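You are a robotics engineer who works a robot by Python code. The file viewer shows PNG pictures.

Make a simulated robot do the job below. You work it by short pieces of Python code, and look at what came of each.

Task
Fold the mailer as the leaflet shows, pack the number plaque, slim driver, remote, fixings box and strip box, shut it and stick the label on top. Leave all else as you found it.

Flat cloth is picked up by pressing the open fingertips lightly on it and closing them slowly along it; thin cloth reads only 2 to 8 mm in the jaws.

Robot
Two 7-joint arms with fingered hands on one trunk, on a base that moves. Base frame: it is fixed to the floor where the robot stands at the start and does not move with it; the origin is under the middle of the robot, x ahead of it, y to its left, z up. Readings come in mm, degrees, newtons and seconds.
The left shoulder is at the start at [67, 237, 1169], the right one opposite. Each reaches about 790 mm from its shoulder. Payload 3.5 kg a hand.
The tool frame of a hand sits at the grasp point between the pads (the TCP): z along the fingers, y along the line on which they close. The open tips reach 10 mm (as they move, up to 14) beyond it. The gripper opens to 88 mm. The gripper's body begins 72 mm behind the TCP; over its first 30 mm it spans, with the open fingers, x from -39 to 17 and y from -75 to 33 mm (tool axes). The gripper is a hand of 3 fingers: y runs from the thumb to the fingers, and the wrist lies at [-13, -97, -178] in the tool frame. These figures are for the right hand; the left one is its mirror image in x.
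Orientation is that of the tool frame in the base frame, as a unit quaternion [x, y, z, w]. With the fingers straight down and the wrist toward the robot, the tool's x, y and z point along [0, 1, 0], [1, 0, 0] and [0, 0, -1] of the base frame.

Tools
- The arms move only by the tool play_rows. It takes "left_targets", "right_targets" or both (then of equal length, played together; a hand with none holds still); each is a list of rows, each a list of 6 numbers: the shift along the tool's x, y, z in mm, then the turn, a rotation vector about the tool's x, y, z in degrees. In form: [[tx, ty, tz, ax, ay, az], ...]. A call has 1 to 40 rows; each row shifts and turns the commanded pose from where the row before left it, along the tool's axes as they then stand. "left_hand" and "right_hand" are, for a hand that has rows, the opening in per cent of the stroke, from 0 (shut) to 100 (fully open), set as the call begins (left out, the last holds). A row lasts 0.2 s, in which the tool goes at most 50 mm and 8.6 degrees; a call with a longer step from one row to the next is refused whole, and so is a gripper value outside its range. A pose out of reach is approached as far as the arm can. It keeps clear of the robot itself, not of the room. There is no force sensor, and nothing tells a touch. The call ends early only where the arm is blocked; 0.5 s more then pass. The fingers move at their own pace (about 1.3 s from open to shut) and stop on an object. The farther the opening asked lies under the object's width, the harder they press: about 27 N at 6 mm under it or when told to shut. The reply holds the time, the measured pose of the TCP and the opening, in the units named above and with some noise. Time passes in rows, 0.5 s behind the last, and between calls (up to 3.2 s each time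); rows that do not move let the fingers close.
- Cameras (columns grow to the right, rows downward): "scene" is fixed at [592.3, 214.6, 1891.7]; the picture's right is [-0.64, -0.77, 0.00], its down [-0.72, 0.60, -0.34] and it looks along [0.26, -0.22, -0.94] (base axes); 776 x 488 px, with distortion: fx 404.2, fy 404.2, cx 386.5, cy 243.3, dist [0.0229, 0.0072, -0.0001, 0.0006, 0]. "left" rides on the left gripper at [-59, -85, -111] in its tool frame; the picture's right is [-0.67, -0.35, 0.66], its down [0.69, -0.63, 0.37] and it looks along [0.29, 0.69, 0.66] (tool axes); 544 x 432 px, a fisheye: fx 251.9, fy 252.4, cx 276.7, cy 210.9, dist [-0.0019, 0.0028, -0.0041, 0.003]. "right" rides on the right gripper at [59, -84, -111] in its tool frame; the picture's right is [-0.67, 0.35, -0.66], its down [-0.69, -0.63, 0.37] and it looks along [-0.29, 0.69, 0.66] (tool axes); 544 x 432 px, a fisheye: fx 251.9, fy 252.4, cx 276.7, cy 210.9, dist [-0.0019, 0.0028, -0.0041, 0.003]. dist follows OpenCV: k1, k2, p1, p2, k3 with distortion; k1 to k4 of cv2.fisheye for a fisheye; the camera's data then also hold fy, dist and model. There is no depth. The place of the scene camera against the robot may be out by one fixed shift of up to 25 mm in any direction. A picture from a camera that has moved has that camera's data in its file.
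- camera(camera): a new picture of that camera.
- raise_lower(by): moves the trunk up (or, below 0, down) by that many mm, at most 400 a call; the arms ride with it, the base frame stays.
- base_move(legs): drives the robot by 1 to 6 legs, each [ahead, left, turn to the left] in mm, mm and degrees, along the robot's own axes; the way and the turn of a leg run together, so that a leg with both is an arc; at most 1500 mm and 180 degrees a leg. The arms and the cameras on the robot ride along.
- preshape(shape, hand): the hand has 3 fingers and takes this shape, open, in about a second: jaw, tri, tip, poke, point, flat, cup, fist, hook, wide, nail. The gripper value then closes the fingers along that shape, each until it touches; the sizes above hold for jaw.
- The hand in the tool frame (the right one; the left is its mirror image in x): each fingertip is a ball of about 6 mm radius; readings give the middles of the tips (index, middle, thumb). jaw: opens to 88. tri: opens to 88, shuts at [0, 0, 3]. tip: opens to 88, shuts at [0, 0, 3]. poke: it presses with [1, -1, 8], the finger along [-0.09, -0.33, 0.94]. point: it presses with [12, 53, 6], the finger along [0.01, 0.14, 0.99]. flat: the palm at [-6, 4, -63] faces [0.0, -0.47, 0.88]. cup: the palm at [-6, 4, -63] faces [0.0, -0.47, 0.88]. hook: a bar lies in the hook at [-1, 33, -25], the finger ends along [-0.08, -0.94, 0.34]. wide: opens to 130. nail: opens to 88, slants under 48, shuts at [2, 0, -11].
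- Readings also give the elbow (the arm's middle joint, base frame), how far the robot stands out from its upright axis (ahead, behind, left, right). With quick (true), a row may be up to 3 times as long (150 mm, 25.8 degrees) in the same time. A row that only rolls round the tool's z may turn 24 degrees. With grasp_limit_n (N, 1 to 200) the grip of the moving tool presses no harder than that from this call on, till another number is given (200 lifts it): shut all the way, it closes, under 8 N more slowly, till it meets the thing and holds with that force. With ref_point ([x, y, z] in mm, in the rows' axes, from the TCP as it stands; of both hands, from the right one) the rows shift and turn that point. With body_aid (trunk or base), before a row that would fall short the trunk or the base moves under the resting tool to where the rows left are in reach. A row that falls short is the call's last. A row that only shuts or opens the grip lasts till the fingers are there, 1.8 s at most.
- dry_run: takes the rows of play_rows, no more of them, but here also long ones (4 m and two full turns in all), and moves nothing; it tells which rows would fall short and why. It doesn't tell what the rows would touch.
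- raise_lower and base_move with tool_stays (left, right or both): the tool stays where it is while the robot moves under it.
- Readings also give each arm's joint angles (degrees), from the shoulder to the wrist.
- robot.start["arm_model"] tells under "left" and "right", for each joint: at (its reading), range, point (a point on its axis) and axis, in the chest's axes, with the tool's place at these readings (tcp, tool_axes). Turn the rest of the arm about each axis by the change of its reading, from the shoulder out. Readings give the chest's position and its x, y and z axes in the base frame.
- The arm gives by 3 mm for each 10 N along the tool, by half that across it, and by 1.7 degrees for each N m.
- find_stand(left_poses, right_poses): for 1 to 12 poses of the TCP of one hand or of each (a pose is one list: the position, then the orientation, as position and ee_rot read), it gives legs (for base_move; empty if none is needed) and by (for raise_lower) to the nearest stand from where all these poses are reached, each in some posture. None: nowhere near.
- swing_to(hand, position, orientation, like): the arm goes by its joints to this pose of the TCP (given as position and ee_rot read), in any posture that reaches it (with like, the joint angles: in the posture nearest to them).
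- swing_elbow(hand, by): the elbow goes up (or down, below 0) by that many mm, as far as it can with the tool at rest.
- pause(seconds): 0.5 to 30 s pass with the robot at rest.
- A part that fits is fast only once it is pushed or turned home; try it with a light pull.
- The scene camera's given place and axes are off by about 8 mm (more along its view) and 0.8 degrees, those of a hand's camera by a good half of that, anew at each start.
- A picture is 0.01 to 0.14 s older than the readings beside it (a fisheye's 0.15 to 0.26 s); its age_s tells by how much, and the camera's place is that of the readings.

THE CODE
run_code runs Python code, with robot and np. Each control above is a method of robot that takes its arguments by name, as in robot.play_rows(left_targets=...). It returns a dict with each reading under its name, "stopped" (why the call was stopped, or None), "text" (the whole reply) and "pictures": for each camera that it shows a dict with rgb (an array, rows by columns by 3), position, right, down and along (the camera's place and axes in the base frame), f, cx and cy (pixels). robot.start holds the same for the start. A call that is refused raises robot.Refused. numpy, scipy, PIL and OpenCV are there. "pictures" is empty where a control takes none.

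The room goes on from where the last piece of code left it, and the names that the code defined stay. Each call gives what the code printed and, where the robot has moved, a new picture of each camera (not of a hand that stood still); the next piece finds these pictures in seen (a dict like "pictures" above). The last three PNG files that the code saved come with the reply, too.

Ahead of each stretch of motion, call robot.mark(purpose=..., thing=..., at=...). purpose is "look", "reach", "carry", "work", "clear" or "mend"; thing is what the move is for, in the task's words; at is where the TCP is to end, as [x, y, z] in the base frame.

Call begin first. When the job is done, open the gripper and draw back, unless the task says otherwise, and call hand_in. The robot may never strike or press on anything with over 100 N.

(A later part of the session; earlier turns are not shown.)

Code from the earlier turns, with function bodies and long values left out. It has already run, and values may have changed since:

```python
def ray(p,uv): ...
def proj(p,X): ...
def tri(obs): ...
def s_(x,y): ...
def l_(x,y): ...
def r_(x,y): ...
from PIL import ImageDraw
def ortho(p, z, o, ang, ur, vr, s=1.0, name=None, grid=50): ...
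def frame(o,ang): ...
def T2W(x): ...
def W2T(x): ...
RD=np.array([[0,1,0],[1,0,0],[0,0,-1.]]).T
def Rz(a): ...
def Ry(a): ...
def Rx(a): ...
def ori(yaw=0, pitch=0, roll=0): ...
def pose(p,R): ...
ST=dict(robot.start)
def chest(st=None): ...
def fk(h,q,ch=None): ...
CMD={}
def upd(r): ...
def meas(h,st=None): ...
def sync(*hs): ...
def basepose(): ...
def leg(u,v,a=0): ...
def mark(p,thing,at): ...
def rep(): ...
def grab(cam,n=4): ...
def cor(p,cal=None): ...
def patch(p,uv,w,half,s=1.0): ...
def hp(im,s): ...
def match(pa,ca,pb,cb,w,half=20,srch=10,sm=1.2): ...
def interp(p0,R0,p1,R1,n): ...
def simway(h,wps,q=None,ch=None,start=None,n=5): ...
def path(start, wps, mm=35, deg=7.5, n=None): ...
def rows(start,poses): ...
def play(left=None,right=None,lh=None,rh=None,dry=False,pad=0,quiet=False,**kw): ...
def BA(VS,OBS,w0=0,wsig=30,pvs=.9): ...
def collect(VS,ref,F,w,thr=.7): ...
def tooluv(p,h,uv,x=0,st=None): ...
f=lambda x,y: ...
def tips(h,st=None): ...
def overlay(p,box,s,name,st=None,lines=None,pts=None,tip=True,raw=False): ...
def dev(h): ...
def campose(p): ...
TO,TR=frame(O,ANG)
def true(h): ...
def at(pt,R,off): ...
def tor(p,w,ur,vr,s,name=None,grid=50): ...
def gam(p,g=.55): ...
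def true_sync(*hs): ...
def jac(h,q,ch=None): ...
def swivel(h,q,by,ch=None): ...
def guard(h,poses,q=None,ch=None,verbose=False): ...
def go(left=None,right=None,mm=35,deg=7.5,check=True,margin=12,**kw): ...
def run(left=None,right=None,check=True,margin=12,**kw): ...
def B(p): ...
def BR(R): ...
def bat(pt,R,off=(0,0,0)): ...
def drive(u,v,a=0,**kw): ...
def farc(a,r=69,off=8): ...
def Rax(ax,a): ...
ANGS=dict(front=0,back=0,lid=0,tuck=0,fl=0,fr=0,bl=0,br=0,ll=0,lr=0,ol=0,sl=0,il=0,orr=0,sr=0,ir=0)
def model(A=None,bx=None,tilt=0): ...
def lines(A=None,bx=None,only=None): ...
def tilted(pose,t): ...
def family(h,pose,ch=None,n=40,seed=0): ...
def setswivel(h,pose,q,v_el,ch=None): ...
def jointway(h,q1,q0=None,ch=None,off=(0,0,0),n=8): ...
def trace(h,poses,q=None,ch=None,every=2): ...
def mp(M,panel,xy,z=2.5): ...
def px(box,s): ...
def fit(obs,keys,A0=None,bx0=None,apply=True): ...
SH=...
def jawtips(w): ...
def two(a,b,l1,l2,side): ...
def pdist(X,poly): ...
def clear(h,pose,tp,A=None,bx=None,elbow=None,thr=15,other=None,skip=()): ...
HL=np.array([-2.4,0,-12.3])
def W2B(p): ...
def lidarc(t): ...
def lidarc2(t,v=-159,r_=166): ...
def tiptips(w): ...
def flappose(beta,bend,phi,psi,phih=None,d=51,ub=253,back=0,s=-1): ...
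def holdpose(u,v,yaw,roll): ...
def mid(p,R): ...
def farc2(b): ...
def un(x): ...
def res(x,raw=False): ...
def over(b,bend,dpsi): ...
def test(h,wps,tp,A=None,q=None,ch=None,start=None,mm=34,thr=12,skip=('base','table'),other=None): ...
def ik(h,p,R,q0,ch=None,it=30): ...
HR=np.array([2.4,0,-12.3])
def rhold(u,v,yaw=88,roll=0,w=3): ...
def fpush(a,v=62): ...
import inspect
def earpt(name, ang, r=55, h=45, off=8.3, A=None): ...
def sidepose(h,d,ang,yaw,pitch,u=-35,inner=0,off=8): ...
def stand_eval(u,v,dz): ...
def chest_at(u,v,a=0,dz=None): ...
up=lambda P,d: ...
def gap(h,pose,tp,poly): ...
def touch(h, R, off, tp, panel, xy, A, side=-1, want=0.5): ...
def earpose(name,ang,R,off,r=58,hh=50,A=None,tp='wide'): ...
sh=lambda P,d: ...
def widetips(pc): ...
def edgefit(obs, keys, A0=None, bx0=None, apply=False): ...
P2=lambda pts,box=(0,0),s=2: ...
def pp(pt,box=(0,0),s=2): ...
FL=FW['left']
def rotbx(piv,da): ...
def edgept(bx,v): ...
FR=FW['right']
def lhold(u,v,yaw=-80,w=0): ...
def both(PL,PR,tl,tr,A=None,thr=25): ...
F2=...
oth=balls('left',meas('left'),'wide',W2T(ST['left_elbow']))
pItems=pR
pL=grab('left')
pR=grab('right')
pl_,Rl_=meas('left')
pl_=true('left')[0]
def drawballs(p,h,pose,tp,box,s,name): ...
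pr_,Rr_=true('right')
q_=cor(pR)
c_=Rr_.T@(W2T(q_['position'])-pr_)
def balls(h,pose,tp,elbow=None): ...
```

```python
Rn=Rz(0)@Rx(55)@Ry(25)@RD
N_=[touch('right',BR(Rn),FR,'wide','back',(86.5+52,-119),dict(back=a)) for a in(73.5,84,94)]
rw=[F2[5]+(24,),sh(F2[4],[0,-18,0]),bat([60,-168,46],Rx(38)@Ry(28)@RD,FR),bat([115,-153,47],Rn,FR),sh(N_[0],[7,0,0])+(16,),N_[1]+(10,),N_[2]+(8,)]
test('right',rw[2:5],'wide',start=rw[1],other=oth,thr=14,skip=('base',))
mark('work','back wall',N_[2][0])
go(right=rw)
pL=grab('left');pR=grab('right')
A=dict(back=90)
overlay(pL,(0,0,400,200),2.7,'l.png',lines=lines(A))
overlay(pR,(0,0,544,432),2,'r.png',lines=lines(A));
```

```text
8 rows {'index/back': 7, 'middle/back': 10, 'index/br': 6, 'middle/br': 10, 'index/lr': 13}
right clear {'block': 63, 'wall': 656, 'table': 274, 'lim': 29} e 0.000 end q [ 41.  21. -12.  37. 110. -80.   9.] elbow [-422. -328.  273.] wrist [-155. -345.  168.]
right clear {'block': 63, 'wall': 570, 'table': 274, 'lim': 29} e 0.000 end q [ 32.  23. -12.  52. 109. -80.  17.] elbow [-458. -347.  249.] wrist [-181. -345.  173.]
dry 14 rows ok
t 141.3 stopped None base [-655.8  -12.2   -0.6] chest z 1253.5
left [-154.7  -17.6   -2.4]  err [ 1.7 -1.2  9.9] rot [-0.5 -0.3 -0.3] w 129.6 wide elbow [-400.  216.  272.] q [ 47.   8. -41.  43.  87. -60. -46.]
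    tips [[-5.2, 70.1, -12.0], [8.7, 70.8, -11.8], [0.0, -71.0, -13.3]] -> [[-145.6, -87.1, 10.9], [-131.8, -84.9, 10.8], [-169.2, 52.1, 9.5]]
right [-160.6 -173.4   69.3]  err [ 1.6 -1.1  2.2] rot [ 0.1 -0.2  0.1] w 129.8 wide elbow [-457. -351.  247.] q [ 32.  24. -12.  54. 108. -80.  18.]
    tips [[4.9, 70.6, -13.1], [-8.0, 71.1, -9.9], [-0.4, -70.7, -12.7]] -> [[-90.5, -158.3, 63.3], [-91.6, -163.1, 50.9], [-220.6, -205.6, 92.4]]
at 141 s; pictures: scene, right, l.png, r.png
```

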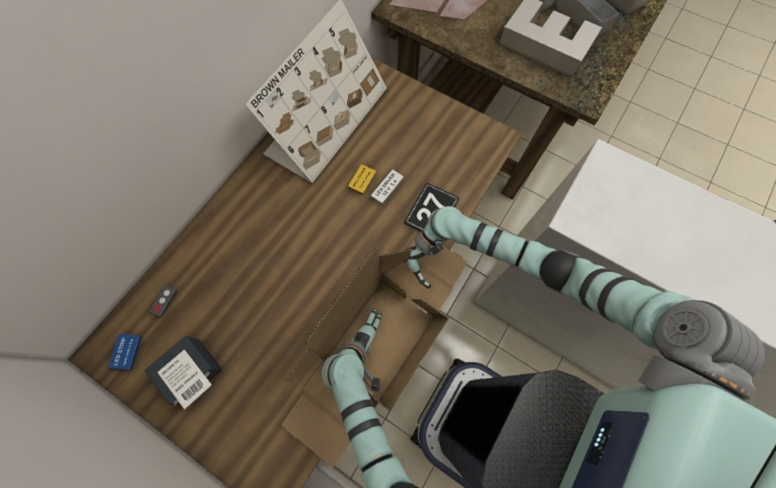

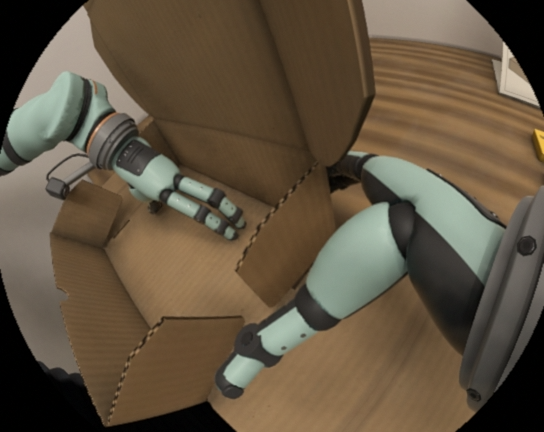

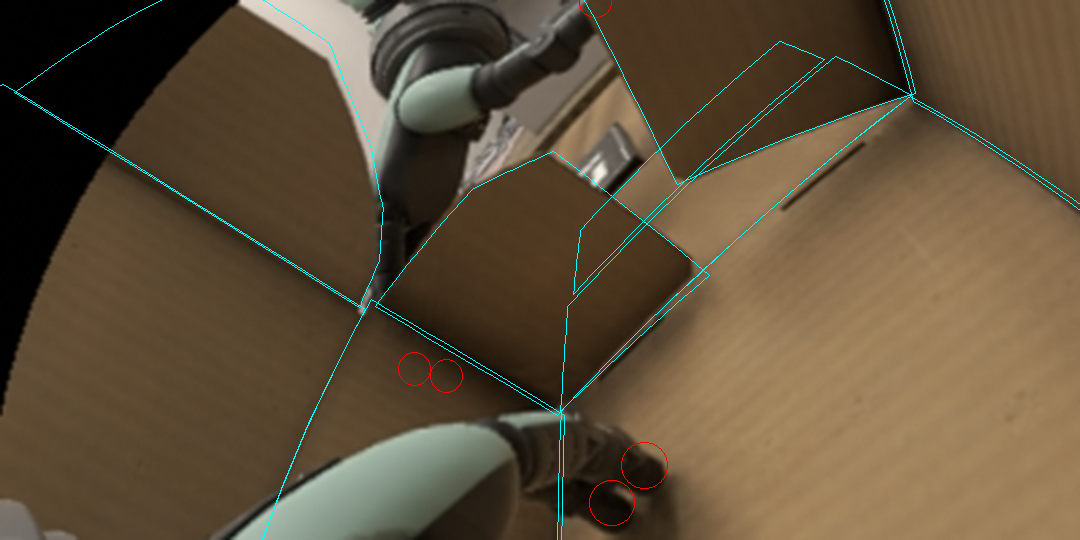

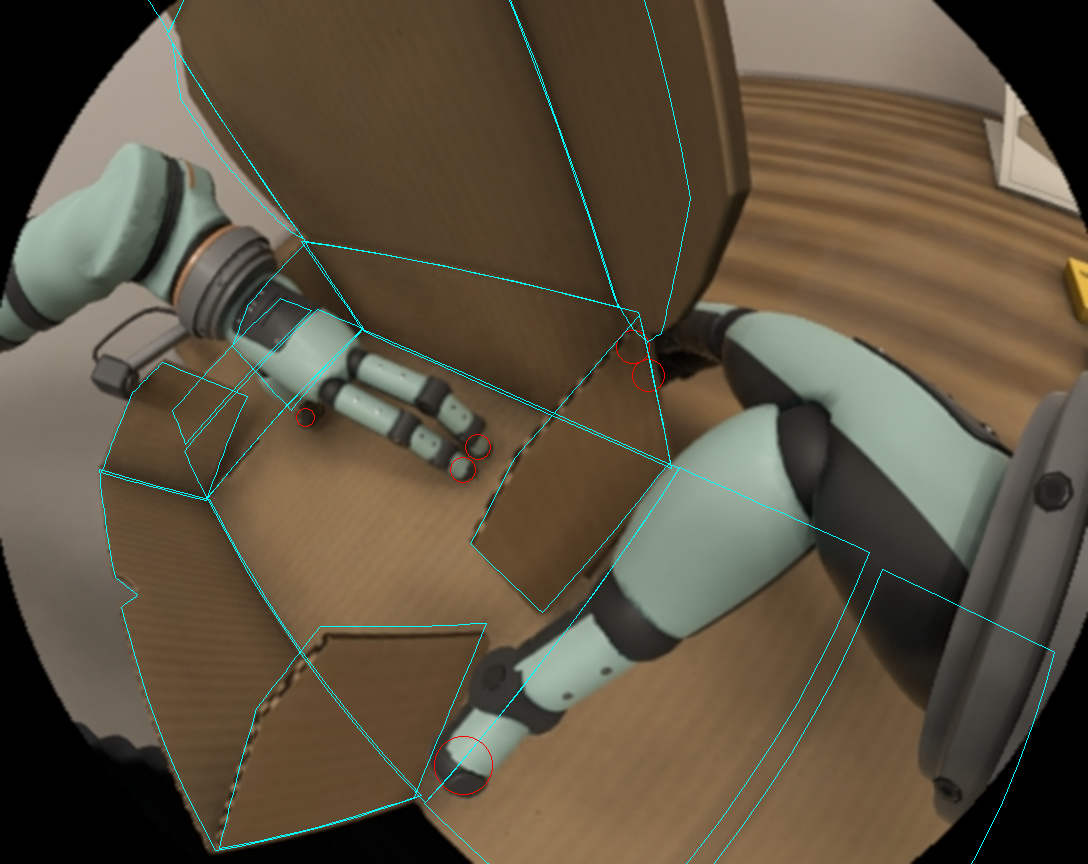

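```python
ANGS.update(back=84,lr=34,front=67)
def ftip(h,tp):
    t=[np.array(x,float) for x in (SH[tp] if isinstance(tp,str) else tp)];m=(t[0]+t[1])/2
    return m*np.array([-1 if h=='left' else 1,1,1])
def sideA(h,th,be):
    return dict(ol=th,sl=min(be/2,90),il=be-min(be/2,90)) if h=='left' else dict(orr=th,sr=min(be/2,90),ir=be-min(be/2,90))
def spose(h,th,be,yaw,pitch,u,rho,tp):
    s=1 if h=='left' else -1
    return touch(h,BR(ori(-s*yaw,pitch)),ftip(h,tp),tp,'i'+h[0],(u,s*(221+rho)),sideA(h,th,be))
W45=widetips(45)
STG=[(0,0,15,28,-52,30,'wide'),(15,15,18,28,-50,34,'wide'),(35,24,25,28,-40,42,'wide'),(55,24,34,28,-28,46,'wide'),(75,24,48,27,-16,50,W45),(91,26,60,25,-6,54,W45),(93,55,68,25,0,55,W45),(92,90,74,24,0,52,W45),(91,112,76,14,0,58,W45),(90,135,76,0,0,68,W45)]
def showside(h,STG,q,ch=None,oth=None,A0={}):
    out=[];cur=None
    for st in STG:
        P_=spose(h,*st);out.append(P_)
        for p_ in (path(cur,[P_]) if cur else [P_]): q,e,el,wr=ik(h,*p_,q,ch,60)
        cur=P_;tp=st[-1];th=np.array((SH[tp] if isinstance(tp,str) else tp)[2])
        print(st[:2],W2B(P_[0]+P_[1]@ftip(h,tp)).round(),W2B(P_[0]+P_[1]@th).round(),clear(h,P_,tp,{**A0,**sideA(h,*st[:2])},elbow=el,other=oth,thr=10),q.round(),el.round(),wr.round(),round(e,3))
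    return out
hr=rhold(8,-36,76,0,0)
c=CMD['right']
rw=[sh(N_[1],[7,0,0])+(14,),bat([108,-160,52],Rn,FR),bat([35,-190,95],Rz(15)@Rx(30)@Ry(15)@RD,FR),bat([-5,-110,135],ori(50,0),HR),(hr[0]+[-4,0,80],ori(70,0)),up(hr,17),hr+(7,)]
qr,er=test('right',rw[2:],'wide',start=rw[1],thr=14)
oth=balls('right',up(hr,8),'wide',er)
Rw=BR(ori(-12,28))
NF=[touch('left',Rw,FL,'wide','front',(-86.5-55,108),dict(front=a)) for a in(67,80,93)]
c=CMD['left']
lw=[(c[0]+[0,0,22],c[1],16),(c[0]+[-15,22,122],ori(-62,2)),bat([-150,95,135],ori(-25,8),HL),sh(NF[0],[-26,0,40]),sh(NF[0],[-9,0,0])+(22,)]
ql,el=test('left',lw,'wide',thr=14)
W0=sh(spose('left',*STG[0]),[-55,0,-6]);W1=sh(spose('left',*STG[0]),[0,0,-6])
lw2=[NF[1]+(10,),NF[2]+(8,),sh(NF[1],[-16,15,-4])+(20,),sh(W0,[-8,-25,20]),W0,W1+(20,)]
ql,el=test('left',lw2[2:],'wide',start=NF[1],q=ql,thr=14,A=dict(front=80),skip=('base',))
SL=showside('left',STG,ql,oth=oth,A0=dict(front=80))
PR=path(CMD['right'],rw);PL=path(CMD['left'],lw);print(len(PR),len(PL))
```

```text
17 rows {'middle/lr': 5, 'thumb/fr': 4, 'cam/fr': -1, 'thumb/br': 13, 'flange/br': 9}
right clear {'block': 49, 'wall': 543, 'table': 264, 'lim': 36} e 0.001 end q [ 38.  14. -33.  54.  82. -65. -43.] elbow [-437. -285.  247.] wrist [-186. -173.  164.]
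15 rows {'middle/front': 9, 'index/front': 11, 'middle/fl': 13}
left clear {'block': 633, 'wall': 3, 'table': 262, 'lim': 13} e 0.001 end q [-17.  23. -43. 109. -46. -36.  77.] elbow [-720.  324.  198.] wrist [-517.  139.  117.]
9 rows {'middle/fl': 14, 'middle/il': 6, 'index/il': 10, 'index/table': 8, 'middle/table': 3}
left clear {'block': 678, 'wall': 14, 'table': 427, 'lim': 31} e 0.000 end q [-10.  10.  -4.  75. -79.  19.  72.] elbow [-676.  281.  178.] wrist [-436.  290.   21.]
(0, 0) [-52. 251. -41.] [-173.  281. -107.] {'index/il': 4, 'middle/il': 0, 'index/table': 8, 'middle/table': 3} [-10.  12.  -6.  77. -80.  17.  76.] [-679.  288.  180.] [-436.  290.   27.] 0.0
(15, 15) [-50. 265.  10.] [-169.  302.  -55.] {'index/il': 0, 'middle/il': 4, 'index/table': 10, 'middle/table': 5} [ -10.   30.  -20.   90. -102.    6.  123.] [-678.  372.  211.] [-429.  316.   79.] 0.0
(35, 24) [-40. 247.  76.] [-154.  297.   11.] {'index/il': 0} [ -12.   29.  -11.  102. -123.   26.  131.] [-684.  368.  209.] [-408.  322.  144.] 0.001
(55, 24) [-28. 206. 116.] [-133.  274.   51.] {'index/il': 0} [  -6.   32.  -13.  106. -125.   34.  132.] [-653.  385.  215.] [-377.  310.  184.] 0.0
(75, 24) [-16. 161. 138.] [-60. 206. 106.] {'index/il': 0, 'middle/il': 9} [   9.   37.  -19.  105. -121.   46.  130.] [-573.  398.  231.] [-310.  283.  239.] 0.0
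(91, 26) [ -6. 117. 143.] [-40. 172. 113.] {'index/il': 0, 'middle/il': 6} [  19.   37.  -26.   97. -113.   52.  120.] [-519.  390.  245.] [-264.  257.  251.] 0.0
(93, 55) [  0.  89. 128.] [-26. 147.  99.] {'index/il': 0, 'middle/il': 3} [  26.   34.  -30.   88. -106.   56.  107.] [-489.  370.  248.] [-233.  238.  236.] 0.0
(92, 90) [ -0.  80. 100.] [-20. 141.  72.] {'thumb/fl': 7, 'thumb/ol': 4, 'index/il': 0, 'middle/il': 0} [  29.   31.  -33.   78. -101.   60.   95.] [-471.  354.  251.] [-213.  233.  211.] 0.0
(91, 112) [ -0.  60. 117.] [-19. 126. 100.] {'thumb/fl': 8, 'thumb/ol': 4, 'thumb/il': 0} [  37.   33.  -40.   83. -112.   63.  111.] [-439.  355.  277.] [-203.  193.  261.] 0.0
(90, 135) [ 0. 45. 88.] [-19. 113.  88.] {'thumb/fl': 6, 'thumb/il': 0} [  45.   31.  -50.   80. -125.   67.  124.] [-407.  330.  296.] [-195.  138.  269.] 0.0
20 15
at 141 s; pictures: none, as the robot has not moved
```

```python
def spose(h,th,be,yaw,pitch,u,rho,tp):
    s=1 if h=='left' else -1;R=BR(ori(-s*yaw,pitch));M=model(sideA(h,th,be))
    if be>95: return at(mp(M,'i'+h[0],(u,s*(221+rho)),z=1.25-7.8),R,ftip(h,tp))
    for z in np.arange(90,0,-.5):
        P_=at(mp(M,'i'+h[0],(u,s*(221+rho)),z=1.25-z),R,ftip(h,tp))
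        Bs=[b for b in balls(h,P_,tp) if b[0] in('index','middle','palm')];X=np.array([b[1] for b in Bs]);r=np.array([b[2] for b in Bs])
        if min((pdist(X,M[k])-r-1).min() for k in('i'+h[0],'ol' if s>0 else 'orr'))<=.5: break
    return P_
STG=[(0,0,12,4,-56,28,'wide'),(15,15,15,6,-54,26,'wide'),(35,24,22,10,-44,26,'wide'),(55,24,32,15,-30,32,'wide'),(75,24,46,22,-16,46,W45),(91,26,58,25,-6,54,W45),(93,55,66,25,0,55,W45),(92,90,72,24,0,52,W45),(91,112,74,14,0,58,W45),(90,132,74,0,0,68,W45)]
Rw=BR(ori(-8,8))
NF=[touch('left',Rw,FL,'wide','front',(-86.5-52,108),dict(front=a)) for a in(67,80,93)]
print([clear('left',P_,'wide',dict(front=a),thr=6) for P_,a in zip(NF,(67,80,93))])
c=CMD['left']
lw=[(c[0]+[0,0,22],c[1],16),(c[0]+[-15,22,122],ori(-62,2)),bat([-150,95,135],ori(-22,4),HL),sh(NF[0],[-20,0,48]),sh(NF[0],[-9,0,0])+(22,)]
W0=sh(spose('left',*STG[0]),[-50,0,-6]);W1=sh(spose('left',*STG[0]),[0,0,-6])
lw2=[NF[1]+(10,),NF[2]+(8,),sh(NF[1],[-16,15,-4])+(20,),sh(W0,[-8,-35,30]),W0,W1+(20,)]
for ch in (None,chest_at(-656,-60)):
    print('-----')
    q0=ST['left_joint angles'] if ch is None else ik('left',*CMD['left'],ST['left_joint angles'],ch)[0]
    ql,el=test('left',lw,'wide',thr=14,ch=ch,q=q0)
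    ql,el=test('left',lw2[2:],'wide',start=NF[1],q=ql,thr=14,A=dict(front=80),skip=('base',),ch=ch)
    SL=showside('left',STG,ql,oth=oth,A0=dict(front=80),ch=ch)
```

```text
[{'middle/front': 0}, {'index/front': 2, 'middle/front': 0}, {'index/front': 2, 'middle/front': 0}]
-----
15 rows {'middle/front': 9, 'index/front': 13, 'middle/fl': 13}
left clear {'block': 633, 'wall': 11, 'table': 262, 'lim': 13} e 0.000 end q [ -4.  29. -52. 120.  -2. -75.  75.] elbow [-652.  353.  199.] wrist [-489.  117.  185.]
9 rows {'middle/fl': 14, 'middle/il': 6, 'index/il': 10, 'index/table': 11, 'middle/table': 7}
left clear {'block': 771, 'wall': -65, 'table': 373, 'lim': 23} e 0.000 end q [ 10.  45. -53.  91.   5. -36.  70.] elbow [-579.  423.  249.] wrist [-398.  266.   92.]
(0, 0) [-56. 249. -57.] [-194.  276.  -66.] {'index/il': 5, 'middle/il': 0, 'middle/table': 7} [ 10.  46. -53.  93.   6. -37.  70.] [-579.  426.  252.] [-398.  266.   98.] 0.0
(15, 15) [-54. 265.  -5.] [-190.  299.  -19.] {'index/il': 0, 'middle/il': 5, 'index/table': 9, 'middle/table': 5} [ 10.  55. -53. 103.  10. -37.  69.] [-579.  460.  288.] [-397.  292.  143.] 0.0
(35, 24) [-44. 246.  58.] [-174.  295.   34.] {'index/il': 0} [ 14.  63. -54. 111.  14. -34.  66.] [-565.  481.  323.] [-388.  297.  193.] 0.0
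(55, 24) [-30. 204. 102.] [-147.  274.   66.] {'index/il': 0} [ 22.  65. -58. 113.  16. -27.  59.] [-538.  484.  344.] [-366.  290.  219.] 0.0
(75, 24) [-16. 162. 134.] [-63. 207. 108.] {'index/il': 0} [ 41.  65. -71. 108.  23. -11.  49.] [-474.  470.  380.] [-309.  273.  252.] 0.0
(91, 26) [ -6. 118. 143.] [-42. 171. 114.] {'index/il': 0, 'middle/il': 7} [ 56.  61. -86. 100.  23.   4.  43.] [-424.  442.  405.] [-270.  255.  251.] 0.0
(93, 55) [  0.  89. 128.] [-28. 146.  99.] {'index/il': 0, 'middle/il': 3} [ 65.  54. -97.  91.  20.  15.  43.] [-389.  407.  412.] [-240.  236.  236.] 0.0
(92, 90) [ -0.  80. 100.] [-22. 141.  72.] {'thumb/fl': 7, 'thumb/ol': 3, 'index/il': 0, 'middle/il': 0} [  67.   48. -103.   81.   15.   25.   42.] [-372.  379.  405.] [-220.  231.  211.] 0.0
(91, 112) [-0. 76. 81.] [-21. 141.  65.] {'thumb/fl': 7, 'thumb/ol': 2, 'index/il': 2, 'middle/il': 1, 'thumb/il': 10} [  76.   43. -114.   80.   15.   21.   51.] [-347.  346.  434.] [-208.  207.  225.] 0.0
(90, 132) [ 0. 76. 58.] [-21. 143.  59.] {'thumb/fl': 5, 'thumb/ol': -2, 'index/il': 3, 'middle/il': 0, 'thumb/il': 3} [  88.   33. -130.   78.   17.   16.   65.] [-323.  285.  470.] [-198.  168.  239.] 0.0
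-----
15 rows {'middle/front': 9, 'index/front': 13, 'middle/fl': 13}
left clear {'block': 619, 'wall': 25, 'table': 263, 'lim': 10} e 0.000 end q [-10.  33. -44. 122.   1. -66.  66.] elbow [-685.  325.  212.] wrist [-489.  117.  185.]
9 rows {'middle/fl': 14, 'middle/il': 6, 'index/il': 10, 'index/table': 11, 'middle/table': 7}
left clear {'block': 744, 'wall': -27, 'table': 393, 'lim': 21} e 0.000 end q [  6.  48. -48.  89.  11. -28.  58.] elbow [-598.  388.  258.] wrist [-398.  266.   92.]
(0, 0) [-56. 249. -57.] [-194.  276.  -66.] {'index/il': 5, 'middle/il': 0, 'middle/table': 7} [  6.  49. -47.  90.  12. -29.  58.] [-598.  391.  261.] [-398.  266.   98.] 0.0
(15, 15) [-54. 265.  -5.] [-190.  299.  -19.] {'index/il': 0, 'middle/il': 5, 'index/table': 9, 'middle/table': 5} [  7.  58. -47.  99.  16. -28.  57.] [-598.  425.  300.] [-397.  292.  143.] 0.0
(35, 24) [-44. 246.  58.] [-174.  295.   34.] {'index/il': 0} [ 10.  66. -49. 108.  20. -25.  55.] [-586.  446.  338.] [-388.  297.  193.] 0.0
(55, 24) [-30. 204. 102.] [-147.  274.   66.] {'index/il': 0} [ 19.  70. -55. 110.  23. -17.  48.] [-557.  450.  362.] [-366.  290.  219.] 0.0
(75, 24) [-16. 162. 134.] [-63. 207. 108.] {'index/il': 0} [ 43.  71. -75. 106.  29.  -1.  40.] [-488.  438.  405.] [-309.  273.  252.] 0.0
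(91, 26) [ -6. 118. 143.] [-42. 171. 114.] {'index/il': 0, 'middle/il': 7} [ 60.  66. -93.  98.  25.  14.  38.] [-436.  409.  428.] [-270.  255.  251.] 0.0
(93, 55) [  0.  89. 128.] [-28. 146.  99.] {'index/il': 0, 'middle/il': 3} [  66.   58. -101.   89.   19.   24.   39.] [-402.  376.  428.] [-240.  236.  236.] 0.0
(92, 90) [ -0.  80. 100.] [-22. 141.  72.] {'thumb/fl': 7, 'thumb/ol': 3, 'index/il': 0, 'middle/il': 0} [  68.   52. -106.   79.   13.   33.   39.] [-384.  350.  415.] [-220.  231.  211.] 0.0
(91, 112) [-0. 76. 81.] [-21. 141.  65.] {'thumb/fl': 7, 'thumb/ol': 2, 'index/il': 2, 'middle/il': 1, 'thumb/il': 10} [  76.   47. -116.   79.   12.   27.   48.] [-361.  322.  439.] [-208.  207.  225.] 0.0
(90, 132) [ 0. 76. 58.] [-21. 143.  59.] {'thumb/fl': 5, 'thumb/ol': -2, 'index/il': 3, 'middle/il': 0, 'thumb/il': 3} [  87.   38. -130.   78.   13.   20.   62.] [-334.  270.  471.] [-198.  168.  239.] 0.0
at 141 s; pictures: none, as the robot has not moved
```

```python
ql0,el=test('left',lw,'wide',thr=14)
for vel in (150,190,230):
    q=setswivel('left',lw[-1][:2],ql0,vel);print('--- tuck',vel,q.round(),ik('left',*lw[-1][:2],q)[2].round())
    ql,el=test('left',lw2,'wide',start=lw[-1][:2],q=q,thr=0,A=dict(front=95),skip=('base',))
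    SL=showside('left',STG,ql,oth=oth,A0=dict(front=80))
r=robot.dry_run(left_targets=[[0,0,-30,0,0,0]]);print(r)
```

```text
15 rows {'middle/front': 9, 'index/front': 13, 'middle/fl': 13}
left clear {'block': 633, 'wall': 11, 'table': 262, 'lim': 13} e 0.000 end q [ -4.  29. -52. 120.  -2. -75.  75.] elbow [-652.  353.  199.] wrist [-489.  117.  185.]
--- tuck 150 [-32. -11. -22. 118.   1. -53.   7.] [-773.  151.  212.]
14 rows {}
left clear {'block': 552, 'wall': 73, 'table': 421, 'lim': 9} e 0.001 end q [ -9.  13.  -9.  90.  31. -43.  -1.] elbow [-670.  291.  180.] wrist [-398.  266.   92.]
(0, 0) [-56. 249. -57.] [-194.  276.  -66.] {'index/il': 5, 'middle/il': 0, 'middle/table': 7} [ -9.  13.  -8.  92.  31. -45.  -0.] [-672.  291.  180.] [-398.  266.   98.] 0.0
(15, 15) [-54. 265.  -5.] [-190.  299.  -19.] {'index/il': 0, 'middle/il': 5, 'index/table': 9, 'middle/table': 5} [-10.  19.  -7. 101.  39. -51.   0.] [-679.  323.  189.] [-397.  292.  143.] 0.0
(35, 24) [-44. 246.  58.] [-174.  295.   34.] {'index/il': 0} [ -9.  24.  -8. 110.  48. -56.  -0.] [-670.  350.  199.] [-388.  297.  193.] 0.0
(55, 24) [-30. 204. 102.] [-147.  274.   66.] {'index/il': 0} [ -4.  29. -11. 111.  58. -56.  -6.] [-642.  370.  207.] [-366.  290.  219.] 0.0
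(75, 24) [-16. 162. 134.] [-63. 207. 108.] {'index/il': 0} [  9.  33. -16. 107.  75. -55. -16.] [-573.  381.  220.] [-309.  273.  252.] 0.0
(91, 26) [ -6. 118. 143.] [-42. 171. 114.] {'index/il': 0, 'middle/il': 7} [ 17.  32. -20.  99.  90. -57. -30.] [-531.  372.  229.] [-270.  255.  251.] 0.0
(93, 55) [  0.  89. 128.] [-28. 146.  99.] {'index/il': 0, 'middle/il': 3} [ 22.  29. -23.  89.  98. -61. -39.] [-503.  353.  231.] [-240.  236.  236.] 0.0
(92, 90) [ -0.  80. 100.] [-22. 141.  72.] {'thumb/fl': 7, 'thumb/ol': 3, 'index/il': 0, 'middle/il': 0} [ 25.  26. -25.  80. 104. -65. -49.] [-486.  337.  233.] [-220.  231.  211.] 0.0
(91, 112) [-0. 76. 81.] [-21. 141.  65.] {'thumb/fl': 7, 'thumb/ol': 2, 'index/il': 2, 'middle/il': 1, 'thumb/il': 10} [ 30.  27. -31.  79.  97. -67. -40.] [-464.  336.  246.] [-208.  207.  225.] 0.0
(90, 132) [ 0. 76. 58.] [-21. 143.  59.] {'thumb/fl': 5, 'thumb/ol': -2, 'index/il': 3, 'middle/il': 0, 'thumb/il': 3} [ 37.  27. -39.  78.  88. -72. -25.] [-437.  326.  263.] [-198.  168.  239.] 0.0
--- tuck 190 [-28.  -4. -26. 119.  -2. -56.  20.] [-767.  191.  201.]
14 rows {}
left clear {'block': 592, 'wall': 40, 'table': 417, 'lim': 17} e 0.001 end q [ -7.  20. -16.  90.  27. -41.  11.] elbow [-662.  324.  188.] wrist [-398.  266.   92.]
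(0, 0) [-56. 249. -57.] [-194.  276.  -66.] {'index/il': 5, 'middle/il': 0, 'middle/table': 7} [ -8.  20. -16.  92.  27. -42.  11.] [-664.  325.  188.] [-398.  266.   98.] 0.0
(15, 15) [-54. 265.  -5.] [-190.  299.  -19.] {'index/il': 0, 'middle/il': 5, 'index/table': 9, 'middle/table': 5} [ -9.  28. -15. 101.  36. -47.  12.] [-669.  361.  204.] [-397.  292.  143.] 0.0
(35, 24) [-44. 246.  58.] [-174.  295.   34.] {'index/il': 0} [ -7.  34. -16. 110.  45. -50.  10.] [-658.  391.  220.] [-388.  297.  193.] 0.0
(55, 24) [-30. 204. 102.] [-147.  274.   66.] {'index/il': 0} [ -1.  39. -20. 112.  54. -47.   4.] [-626.  412.  233.] [-366.  290.  219.] 0.0
(75, 24) [-16. 162. 134.] [-63. 207. 108.] {'index/il': 0} [ 13.  44. -27. 107.  73. -42. -11.] [-555.  422.  256.] [-309.  273.  252.] 0.0
(91, 26) [ -6. 118. 143.] [-42. 171. 114.] {'index/il': 0, 'middle/il': 7} [ 22.  43. -33.  99.  93. -42. -30.] [-511.  411.  266.] [-270.  255.  251.] 0.0
(93, 55) [  0.  89. 128.] [-28. 146.  99.] {'index/il': 0, 'middle/il': 3} [ 27.  38. -35.  90. 104. -48. -42.] [-485.  385.  261.] [-240.  236.  236.] 0.0
(92, 90) [ -0.  80. 100.] [-22. 141.  72.] {'thumb/fl': 7, 'thumb/ol': 3, 'index/il': 0, 'middle/il': 0} [ 30.  34. -36.  80. 111. -54. -53.] [-471.  364.  257.] [-220.  231.  211.] 0.0
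(91, 112) [-0. 76. 81.] [-21. 141.  65.] {'thumb/fl': 7, 'thumb/ol': 2, 'index/il': 2, 'middle/il': 1, 'thumb/il': 10} [ 36.  35. -43.  79. 104. -56. -42.] [-446.  360.  274.] [-208.  207.  225.] 0.0
(90, 132) [ 0. 76. 58.] [-21. 143.  59.] {'thumb/fl': 5, 'thumb/ol': -2, 'index/il': 3, 'middle/il': 0, 'thumb/il': 3} [ 43.  34. -53.  78.  93. -61. -25.] [-416.  347.  295.] [-198.  168.  239.] 0.0
--- tuck 230 [-24.   4. -31. 119.  -4. -59.  32.] [-753.  231.  193.]
14 rows {}
left clear {'block': 632, 'wall': 10, 'table': 410, 'lim': 24} e 0.001 end q [ -5.  27. -24.  91.  23. -38.  23.] elbow [-649.  354.  199.] wrist [-398.  266.   92.]
(0, 0) [-56. 249. -57.] [-194.  276.  -66.] {'index/il': 5, 'middle/il': 0, 'middle/table': 7} [ -5.  27. -24.  92.  23. -40.  24.] [-651.  355.  200.] [-398.  266.   98.] 0.0
(15, 15) [-54. 265.  -5.] [-190.  299.  -19.] {'index/il': 0, 'middle/il': 5, 'index/table': 9, 'middle/table': 5} [ -6.  35. -23. 102.  31. -43.  23.] [-654.  394.  221.] [-397.  292.  143.] 0.0
(35, 24) [-44. 246.  58.] [-174.  295.   34.] {'index/il': 0} [ -4.  43. -24. 110.  39. -44.  21.] [-640.  424.  244.] [-388.  297.  193.] 0.0
(55, 24) [-30. 204. 102.] [-147.  274.   66.] {'index/il': 0} [  3.  48. -28. 112.  48. -39.  14.] [-606.  443.  263.] [-366.  290.  219.] 0.0
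(75, 24) [-16. 162. 134.] [-63. 207. 108.] {'index/il': 0} [ 20.  54. -40. 107.  68. -30.  -2.] [-529.  451.  298.] [-309.  273.  252.] 0.0
(91, 26) [ -6. 118. 143.] [-42. 171. 114.] {'index/il': 0, 'middle/il': 7} [ 33.  54. -52. 100.  98. -24. -33.] [-478.  440.  321.] [-270.  255.  251.] 0.0
(93, 55) [  0.  89. 128.] [-28. 146.  99.] {'index/il': 0, 'middle/il': 3} [ 35.  46. -51.  90. 113. -34. -49.] [-460.  409.  302.] [-240.  236.  236.] 0.0
(92, 90) [ -0.  80. 100.] [-22. 141.  72.] {'thumb/fl': 7, 'thumb/ol': 3, 'index/il': 0, 'middle/il': 0} [ 35.  40. -49.  80. 121. -44. -59.] [-452.  384.  286.] [-220.  231.  211.] 0.001
(91, 112) [-0. 76. 81.] [-21. 141.  65.] {'thumb/fl': 7, 'thumb/ol': 2, 'index/il': 2, 'middle/il': 1, 'thumb/il': 10} [ 43.  41. -58.  80. 113. -44. -47.] [-423.  377.  310.] [-208.  207.  225.] 0.0
(90, 132) [ 0. 76. 58.] [-21. 143.  59.] {'thumb/fl': 5, 'thumb/ol': -2, 'index/il': 3, 'middle/il': 0, 'thumb/il': 3} [ 53.  39. -70.  78. 101. -47. -27.] [-390.  358.  338.] [-199.  168.  239.] 0.0
{'stopped': None, 'text': 'every row is in reach\nleft fingertips at the last pose, as now bent (base frame): [[762.0, 123.0, 810.0], [775.0, 129.0, 810.0], [696.0, 247.0, 810.0]]', 'every row is in reach': '', 'left fingertips at the last pose, as now bent (base frame)': [[762.0, 123.0, 810.0], [775.0, 129.0, 810.0], [696.0, 247.0, 810.0]], 'pictures': {}}
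at 141 s; pictures: scene
```

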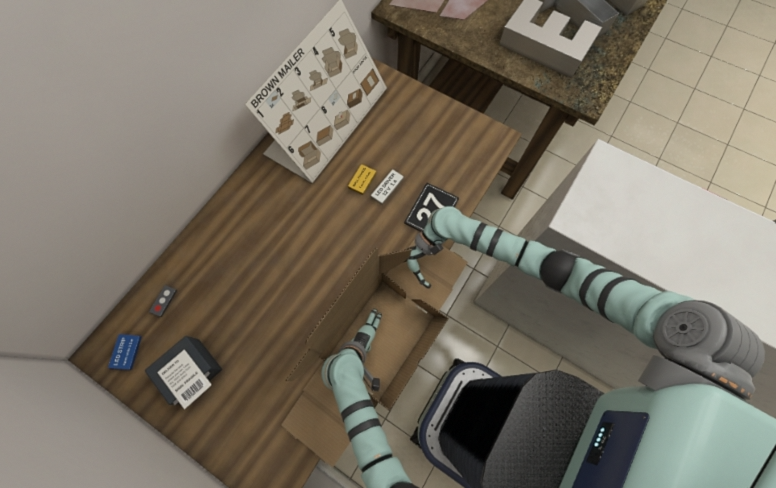

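```python
cR=CMD['right'];cL=CMD['left']
rwA=[sh(N_[1],[7,0,0])+(14,),bat([106,-162,50],Rn,FR),bat([40,-190,70],Rz(5)@Rx(40)@Ry(20)@RD,FR),bat([-25,-140,150],ori(30,0,8),HR)]
lwA=[(cL[0]+[0,0,22],cL[1],16),(cL[0]+[-15,25,125],ori(-62,2)),bat([-70,165,140],ori(-38,3),HL)]
qr,er=test('right',rwA[2:],'wide',start=rwA[1],thr=14)
ql,el=test('left',lwA,'wide',thr=14)
ch=chest_at(-660,-78,-0.6);d=np.array([-4.2,-65.8,0])
hr=rhold(11,-36,73,0,0)
sR=sh(rwA[-1],d);sL=sh(lwA[-1],d)
rwB=[bat([-5,-90,135],ori(58,0),HR),(hr[0]+[-3,0,80],ori(69,0)),up(hr,17),hr+(7,)]
qr,er=test('right',rwB,'wide',start=sR,q=qr,ch=ch,thr=14)
oth=balls('right',up(hr,8),'wide',er)
lwB=[bat([-160,104,130],ori(-18,5),HL),sh(NF[0],[-20,0,48]),sh(NF[0],[-9,0,0])+(22,)]
ql0,el=test('left',lwB,'wide',start=sL,q=ql,ch=ch,thr=14)
for vel in (None,170):
    q=ql0 if vel is None else setswivel('left',lwB[-1][:2],ql0,vel,ch);print('--- tuck',vel,q.round(),ik('left',*lwB[-1][:2],q,ch)[2].round())
    ql,el=test('left',lw2,'wide',start=lwB[-1][:2],q=q,thr=0,A=dict(front=95),skip=('base',),ch=ch)
    SL=showside('left',STG,ql,oth=oth,A0=dict(front=80),ch=ch)
```

```text
8 rows {'index/lr': 14, 'middle/lr': 3}
right clear {'block': 44, 'wall': 629, 'table': 296, 'lim': 36} e 0.000 end q [ 22.  36. -24. 108.  67. -82.  36.] elbow [-511. -411.  250.] wrist [-277. -256.  312.]
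9 rows {}
left clear {'block': 633, 'wall': -47, 'table': 262, 'lim': 28} e 0.000 end q [ 21.  43. -34. 116.  60. -72.  31.] elbow [-515.  412.  265.] wrist [-315.  209.  300.]
11 rows {'thumb/fr': 10, 'cam/fr': 3, 'thumb/br': 14, 'flange/br': 9}
right clear {'block': 30, 'wall': 543, 'table': 265, 'lim': 29} e 0.001 end q [ 44.   6. -39.  46.  78. -57. -38.] elbow [-424. -306.  260.] wrist [-188. -173.  164.]
7 rows {'index/front': 13, 'middle/front': 9, 'middle/fl': 13}
left clear {'block': 724, 'wall': 17, 'table': 353, 'lim': 9} e 0.000 end q [-12.  34. -40. 123.   2. -63.  63.] elbow [-695.  315.  218.] wrist [-489.  117.  185.]
--- tuck None [-12.  34. -40. 123.   2. -63.  63.] [-695.  315.  218.]
14 rows {}
left clear {'block': 721, 'wall': -14, 'table': 399, 'lim': 21} e 0.001 end q [  5.  49. -45.  87.  14. -25.  53.] elbow [-602.  375.  262.] wrist [-398.  266.   92.]
(0, 0) [-56. 249. -57.] [-194.  276.  -66.] {'index/il': 5, 'middle/il': 0, 'middle/table': 7} [  5.  50. -45.  89.  14. -26.  54.] [-602.  378.  265.] [-398.  266.   98.] 0.0
(15, 15) [-54. 265.  -5.] [-190.  299.  -19.] {'index/il': 0, 'middle/il': 5, 'index/table': 9, 'middle/table': 5} [  5.  60. -46.  98.  19. -25.  53.] [-602.  411.  305.] [-397.  292.  143.] 0.0
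(35, 24) [-44. 246.  58.] [-174.  295.   34.] {'index/il': 0} [  9.  68. -47. 106.  23. -22.  51.] [-590.  432.  345.] [-388.  297.  193.] 0.0
(55, 24) [-30. 204. 102.] [-147.  274.   66.] {'index/il': 0} [ 18.  72. -55. 108.  25. -13.  45.] [-561.  437.  371.] [-366.  290.  219.] 0.0
(75, 24) [-16. 162. 134.] [-63. 207. 108.] {'index/il': 0} [ 44.  73. -77. 104.  30.   3.  38.] [-491.  423.  416.] [-309.  273.  252.] 0.0
(91, 26) [ -6. 118. 143.] [-42. 171. 114.] {'index/il': 0, 'middle/il': 7} [ 60.  68. -94.  96.  23.  18.  38.] [-441.  395.  435.] [-270.  255.  251.] 0.0
(93, 55) [  0.  89. 128.] [-28. 146.  99.] {'index/il': 0, 'middle/il': 3} [  66.   60. -102.   88.   17.   27.   39.] [-408.  364.  431.] [-240.  236.  236.] 0.0
(92, 90) [ -0.  80. 100.] [-22. 141.  72.] {'thumb/fl': 7, 'thumb/ol': 3, 'index/il': 0, 'middle/il': 0} [  67.   54. -106.   78.   11.   36.   39.] [-390.  338.  417.] [-220.  231.  211.] 0.0
(91, 112) [-0. 76. 81.] [-21. 141.  65.] {'thumb/fl': 7, 'thumb/ol': 2, 'index/il': 2, 'middle/il': 1, 'thumb/il': 10} [  75.   50. -115.   78.    9.   30.   48.] [-367.  313.  439.] [-208.  207.  225.] 0.0
(90, 132) [ 0. 76. 58.] [-21. 143.  59.] {'thumb/fl': 5, 'thumb/ol': -2, 'index/il': 3, 'middle/il': 0, 'thumb/il': 3} [  85.   41. -130.   78.   10.   22.   62.] [-340.  264.  470.] [-198.  168.  239.] 0.0
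--- tuck 170 [-27.   4. -18. 122.  12. -56.  16.] [-771.  171.  199.]
14 rows {}
left clear {'block': 575, 'wall': 63, 'table': 422, 'lim': 22} e 0.001 end q [ -6.  29. -15.  87.  40. -36.   3.] elbow [-659.  301.  205.] wrist [-398.  266.   92.]
(0, 0) [-56. 249. -57.] [-194.  276.  -66.] {'index/il': 5, 'middle/il': 0, 'middle/table': 7} [ -7.  29. -14.  88.  40. -37.   3.] [-661.  302.  206.] [-398.  266.   98.] 0.0
(15, 15) [-54. 265.  -5.] [-190.  299.  -19.] {'index/il': 0, 'middle/il': 5, 'index/table': 9, 'middle/table': 5} [ -8.  37. -13.  97.  49. -40.   3.] [-667.  338.  229.] [-397.  292.  143.] 0.0
(35, 24) [-44. 246.  58.] [-174.  295.   34.] {'index/il': 0} [ -8.  44. -14. 105.  57. -41.   1.] [-660.  368.  253.] [-388.  297.  193.] 0.0
(55, 24) [-30. 204. 102.] [-147.  274.   66.] {'index/il': 0} [ -2.  50. -18. 107.  69. -38.  -8.] [-632.  387.  272.] [-366.  290.  219.] 0.0
(75, 24) [-16. 162. 134.] [-63. 207. 108.] {'index/il': 0} [ 11.  52. -24. 103.  92. -39. -27.] [-569.  389.  287.] [-309.  273.  252.] 0.0
(91, 26) [ -6. 118. 143.] [-42. 171. 114.] {'index/il': 0, 'middle/il': 7} [ 19.  48. -27.  95. 109. -47. -43.] [-533.  368.  279.] [-270.  255.  251.] 0.0
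(93, 55) [  0.  89. 128.] [-28. 146.  99.] {'index/il': 0, 'middle/il': 3} [ 24.  42. -29.  87. 115. -55. -51.] [-505.  343.  270.] [-240.  236.  236.] 0.0
(92, 90) [ -0.  80. 100.] [-22. 141.  72.] {'thumb/fl': 7, 'thumb/ol': 3, 'index/il': 0, 'middle/il': 0} [ 27.  38. -31.  77. 121. -62. -59.] [-487.  322.  265.] [-220.  231.  211.] 0.0
(91, 112) [-0. 76. 81.] [-21. 141.  65.] {'thumb/fl': 7, 'thumb/ol': 2, 'index/il': 2, 'middle/il': 1, 'thumb/il': 10} [ 32.  39. -38.  77. 112. -62. -50.] [-466.  321.  280.] [-208.  207.  225.] 0.0
(90, 132) [ 0. 76. 58.] [-21. 143.  59.] {'thumb/fl': 5, 'thumb/ol': -2, 'index/il': 3, 'middle/il': 0, 'thumb/il': 3} [ 39.  40. -47.  78. 100. -64. -34.] [-439.  314.  299.] [-199.  168.  239.] 0.0
at 141 s; pictures: none, as the robot has not moved
```

```python
def spose(h,th,be,yaw,pitch,u,rho,tp):
    s=1 if h=='left' else -1;R=BR(ori(-s*yaw,pitch));M=model(sideA(h,th,be));o='ol' if s>0 else 'orr';pan='i'+h[0] if rho>7 else o
    if be>95: return at(mp(M,pan,(u,s*(221+rho)),z=1.25-7.8),R,ftip(h,tp))
    for z in np.arange(90,0,-.5):
        P_=at(mp(M,pan,(u,s*(221+rho)),z=1.25-z),R,ftip(h,tp))
        Bs=[b for b in balls(h,P_,tp) if b[0] in('index','middle','palm')];X=np.array([b[1] for b in Bs]);r=np.array([b[2] for b in Bs])
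        if min((pdist(X,M[k])-r-1).min() for k in('i'+h[0],o))<=.5: break
    return P_
STG=[(0,0,2,4,-55,-14,'wide'),(18,0,4,6,-55,-30,'wide'),(38,0,7,9,-52,-42,'wide'),(60,0,12,13,-48,-44,'wide'),(80,4,20,18,-40,-25,'wide'),(88,15,36,22,-22,25,W45),(91,28,52,25,-8,52,W45),(93,55,63,25,0,55,W45),(92,90,70,24,0,52,W45),(91,112,72,14,0,58,W45),(90,132,72,0,0,68,W45)]
Rw=BR(ori(0,6))
NF=[touch('left',Rw,FL,'wide','front',(-86.5-52,108),dict(front=a)) for a in(67,80,93)]
lw=[(cL[0]+[0,0,22],cL[1],16),(cL[0]+[-12,8,120],ori(-52,0)),bat([-110,60,132],ori(-10,0),HL),sh(NF[0],[-20,-10,50]),sh(NF[0],[-9,0,0])+(22,)]
W0=sh(spose('left',*STG[0]),[-52,0,-6]);W1=sh(spose('left',*STG[0]),[0,0,-6])
lw2=[NF[1]+(10,),NF[2]+(8,),sh(NF[1],[-16,15,-4])+(20,),sh(W0,[-10,-30,30]),W0,W1+(20,)]
ql0,el=test('left',lw,'wide',thr=14);trace('left',path(cL,lw),every=3)
for by in (0,-20):
    q=ql0 if by==0 else swivel('left',ql0,by);print('--- tuck',by,q.round(),ik('left',*lw[-1][:2],q)[2].round())
    ql,el=test('left',lw2[2:],'wide',start=NF[1],q=q,thr=12,A=dict(front=80),skip=('base',))
    SL=showside('left',STG,ql,oth=oth,A0=dict(front=80))
```

```text
16 rows {'index/front': 12, 'middle/front': 9, 'middle/fl': 14}
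left clear {'block': 634, 'wall': 15, 'table': 262, 'lim': 16} e 0.000 end q [  4.  29. -60. 119.   3. -90.  94.] elbow [-613.  349.  198.] wrist [-488.   91.  192.]
   0 [-156.  -16.    3.] q [ 47.   8. -41.  44.  87. -61. -44.] el [-401.  216.  275.] wr [-165.   83.  180.] e 0.000
   3 [-165.  -11.   82.] q [ 43.  20. -46.  77.  68. -65.   5.] el [-411.  279.  270.] wr [-205.   79.  260.] e 0.000
   6 [-214.    6.  112.] q [ 34.  23. -45. 101.  49. -82.  46.] el [-449.  305.  244.] wr [-285.   74.  290.] e 0.000
   9 [-280.   26.  119.] q [  21.   18.  -45.  117.   36. -105.   75.] el [-514.  293.  204.] wr [-371.   62.  297.] e 0.000
   12 [-367.   57.   83.] q [   4.   24.  -55.  127.   12. -103.   88.] el [-607.  326.  189.] wr [-478.   77.  252.] e 0.000
   15 [-374.   74.   25.] q [  4.  28. -60. 119.   3. -90.  94.] el [-614.  349.  198.] wr [-488.   91.  192.] e 0.000
--- tuck 0 [  4.  29. -60. 119.   3. -90.  94.] [-613.  349.  198.]
8 rows {'index/ol': 8, 'middle/ol': 6, 'middle/il': 12, 'index/table': 10, 'middle/table': 9}
left clear {'block': 767, 'wall': -37, 'table': 343, 'lim': 24} e 0.000 end q [ 15.  39. -63.  92.   1. -55.  94.] elbow [-554.  393.  233.] wrist [-405.  193.   90.]
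(0, 0) [-55. 207. -58.] [-196.  210.  -67.] {'index/ol': 3, 'middle/ol': 0, 'middle/il': 8, 'middle/table': 9} [ 15.  40. -62.  94.   2. -56.  94.] [-554.  396.  235.] [-405.  193.   96.] 0.0
(18, 0) [-55. 205. -33.] [-195.  213.  -47.] {'index/ol': 0, 'middle/ol': 3, 'middle/il': 9, 'middle/table': 9} [ 15.  43. -62.  99.   1. -57.  93.] [-556.  409.  244.] [-409.  198.  115.] 0.0
(38, 0) [-52. 198.  -7.] [-190.  213.  -29.] {'index/ol': 0, 'middle/ol': 9, 'index/table': 8, 'middle/table': 6} [ 15.  45. -62. 103.  -1. -56.  92.] [-556.  419.  252.] [-412.  202.  131.] 0.0
(60, 0) [-48. 182.  24.] [-183.  209.   -7.] {'index/ol': 0} [ 16.  48. -62. 107.  -4. -54.  91.] [-553.  428.  262.] [-413.  204.  148.] 0.0
(80, 4) [-40. 159.  61.] [-167.  203.   18.] {'index/ol': 2, 'index/il': 0} [ 19.  51. -64. 111.  -7. -47.  88.] [-541.  439.  278.] [-405.  211.  167.] 0.0
(88, 15) [-22. 143. 117.] [-76. 180.  91.] {'index/il': 0} [ 37.  60. -70. 112.   3. -30.  77.] [-478.  457.  347.] [-340.  231.  235.] 0.0
(91, 28) [ -8. 117. 141.] [-49. 167. 112.] {'index/il': 0, 'middle/il': 8} [ 49.  61. -79. 104.   2.  -6.  68.] [-441.  448.  385.] [-290.  244.  249.] 0.0
(93, 55) [  0.  89. 128.] [-31. 145.  99.] {'index/il': 0, 'middle/il': 3} [ 58.  55. -88.  93.  -2.   9.  64.] [-406.  417.  392.] [-250.  233.  236.] 0.0
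(92, 90) [ -0.  80. 100.] [-24. 140.  72.] {'thumb/fl': 6, 'thumb/ol': 3, 'index/il': 0, 'middle/il': 0} [ 60.  49. -91.  83.  -6.  21.  60.] [-390.  393.  382.] [-227.  230.  211.] 0.0
(91, 112) [-0. 76. 81.] [-23. 140.  65.] {'thumb/fl': 6, 'thumb/ol': 2, 'index/il': 2, 'middle/il': 1, 'thumb/il': 9} [  71.   45. -105.   82.   -6.   17.   70.] [-359.  363.  416.] [-214.  206.  225.] 0.0
(90, 132) [-0. 76. 58.] [-24. 142.  59.] {'thumb/fl': 4, 'thumb/ol': -2, 'index/il': 3, 'middle/il': 0, 'thumb/il': 3} [  85.   35. -124.   79.   -3.   13.   84.] [-327.  301.  461.] [-203.  167.  239.] 0.0
--- tuck -20 [-13.  15. -44. 118.  -7. -77.  67.] [-699.  286.  183.]
8 rows {'index/ol': 8, 'middle/ol': 6, 'middle/il': 12, 'index/table': 10, 'middle/table': 9}
left clear {'block': 700, 'wall': 9, 'table': 383, 'lim': 24} e 0.000 end q [  1.  28. -40.  92.   1. -50.  66.] elbow [-620.  351.  198.] wrist [-405.  193.   90.]
(0, 0) [-55. 207. -58.] [-196.  210.  -67.] {'index/ol': 3, 'middle/ol': 0, 'middle/il': 8, 'middle/table': 9} [  1.  28. -40.  93.   2. -51.  66.] [-621.  353.  199.] [-405.  193.   96.] 0.0
(18, 0) [-55. 205. -33.] [-195.  213.  -47.] {'index/ol': 0, 'middle/ol': 3, 'middle/il': 9, 'middle/table': 9} [  0.  31. -40.  99.   3. -52.  65.] [-625.  365.  204.] [-409.  198.  115.] 0.0
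(38, 0) [-52. 198.  -7.] [-190.  213.  -29.] {'index/ol': 0, 'middle/ol': 9, 'index/table': 8, 'middle/table': 6} [ -0.  33. -40. 103.   2. -51.  63.] [-626.  376.  210.] [-412.  202.  131.] 0.0
(60, 0) [-48. 182.  24.] [-183.  209.   -7.] {'index/ol': 0} [  1.  36. -41. 107.   2. -48.  61.] [-622.  389.  218.] [-413.  204.  148.] 0.0
(80, 4) [-40. 159.  61.] [-167.  203.   18.] {'index/ol': 2, 'index/il': 0} [  4.  40. -43. 110.   3. -41.  58.] [-605.  408.  232.] [-405.  211.  167.] 0.0
(88, 15) [-22. 143. 117.] [-76. 180.  91.] {'index/il': 0} [ 24.  54. -52. 112.  22. -31.  49.] [-516.  448.  302.] [-340.  231.  235.] 0.0
(91, 28) [ -8. 117. 141.] [-49. 167. 112.] {'index/il': 0, 'middle/il': 8} [ 45.  60. -73. 104.  33.  -7.  35.] [-450.  449.  371.] [-290.  244.  249.] 0.0
(93, 55) [  0.  89. 128.] [-31. 145.  99.] {'index/il': 0, 'middle/il': 3} [ 64.  55. -96.  93.  33.  11.  32.] [-393.  411.  410.] [-250.  233.  236.] 0.0
(92, 90) [ -0.  80. 100.] [-24. 140.  72.] {'thumb/fl': 6, 'thumb/ol': 3, 'index/il': 0, 'middle/il': 0} [  69.   48. -107.   83.   28.   24.   32.] [-368.  377.  413.] [-227.  230.  211.] 0.001
(91, 112) [-0. 76. 81.] [-23. 140.  65.] {'thumb/fl': 6, 'thumb/ol': 2, 'index/il': 2, 'middle/il': 1, 'thumb/il': 9} [  78.   42. -118.   81.   28.   20.   41.] [-345.  343.  441.] [-214.  206.  225.] 0.0
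(90, 132) [-0. 76. 58.] [-24. 142.  59.] {'thumb/fl': 4, 'thumb/ol': -2, 'index/il': 3, 'middle/il': 0, 'thumb/il': 3} [  90.   32. -133.   79.   31.   15.   55.] [-321.  279.  476.] [-203.  167.  239.] 0.0
at 141 s; pictures: none, as the robot has not moved
```

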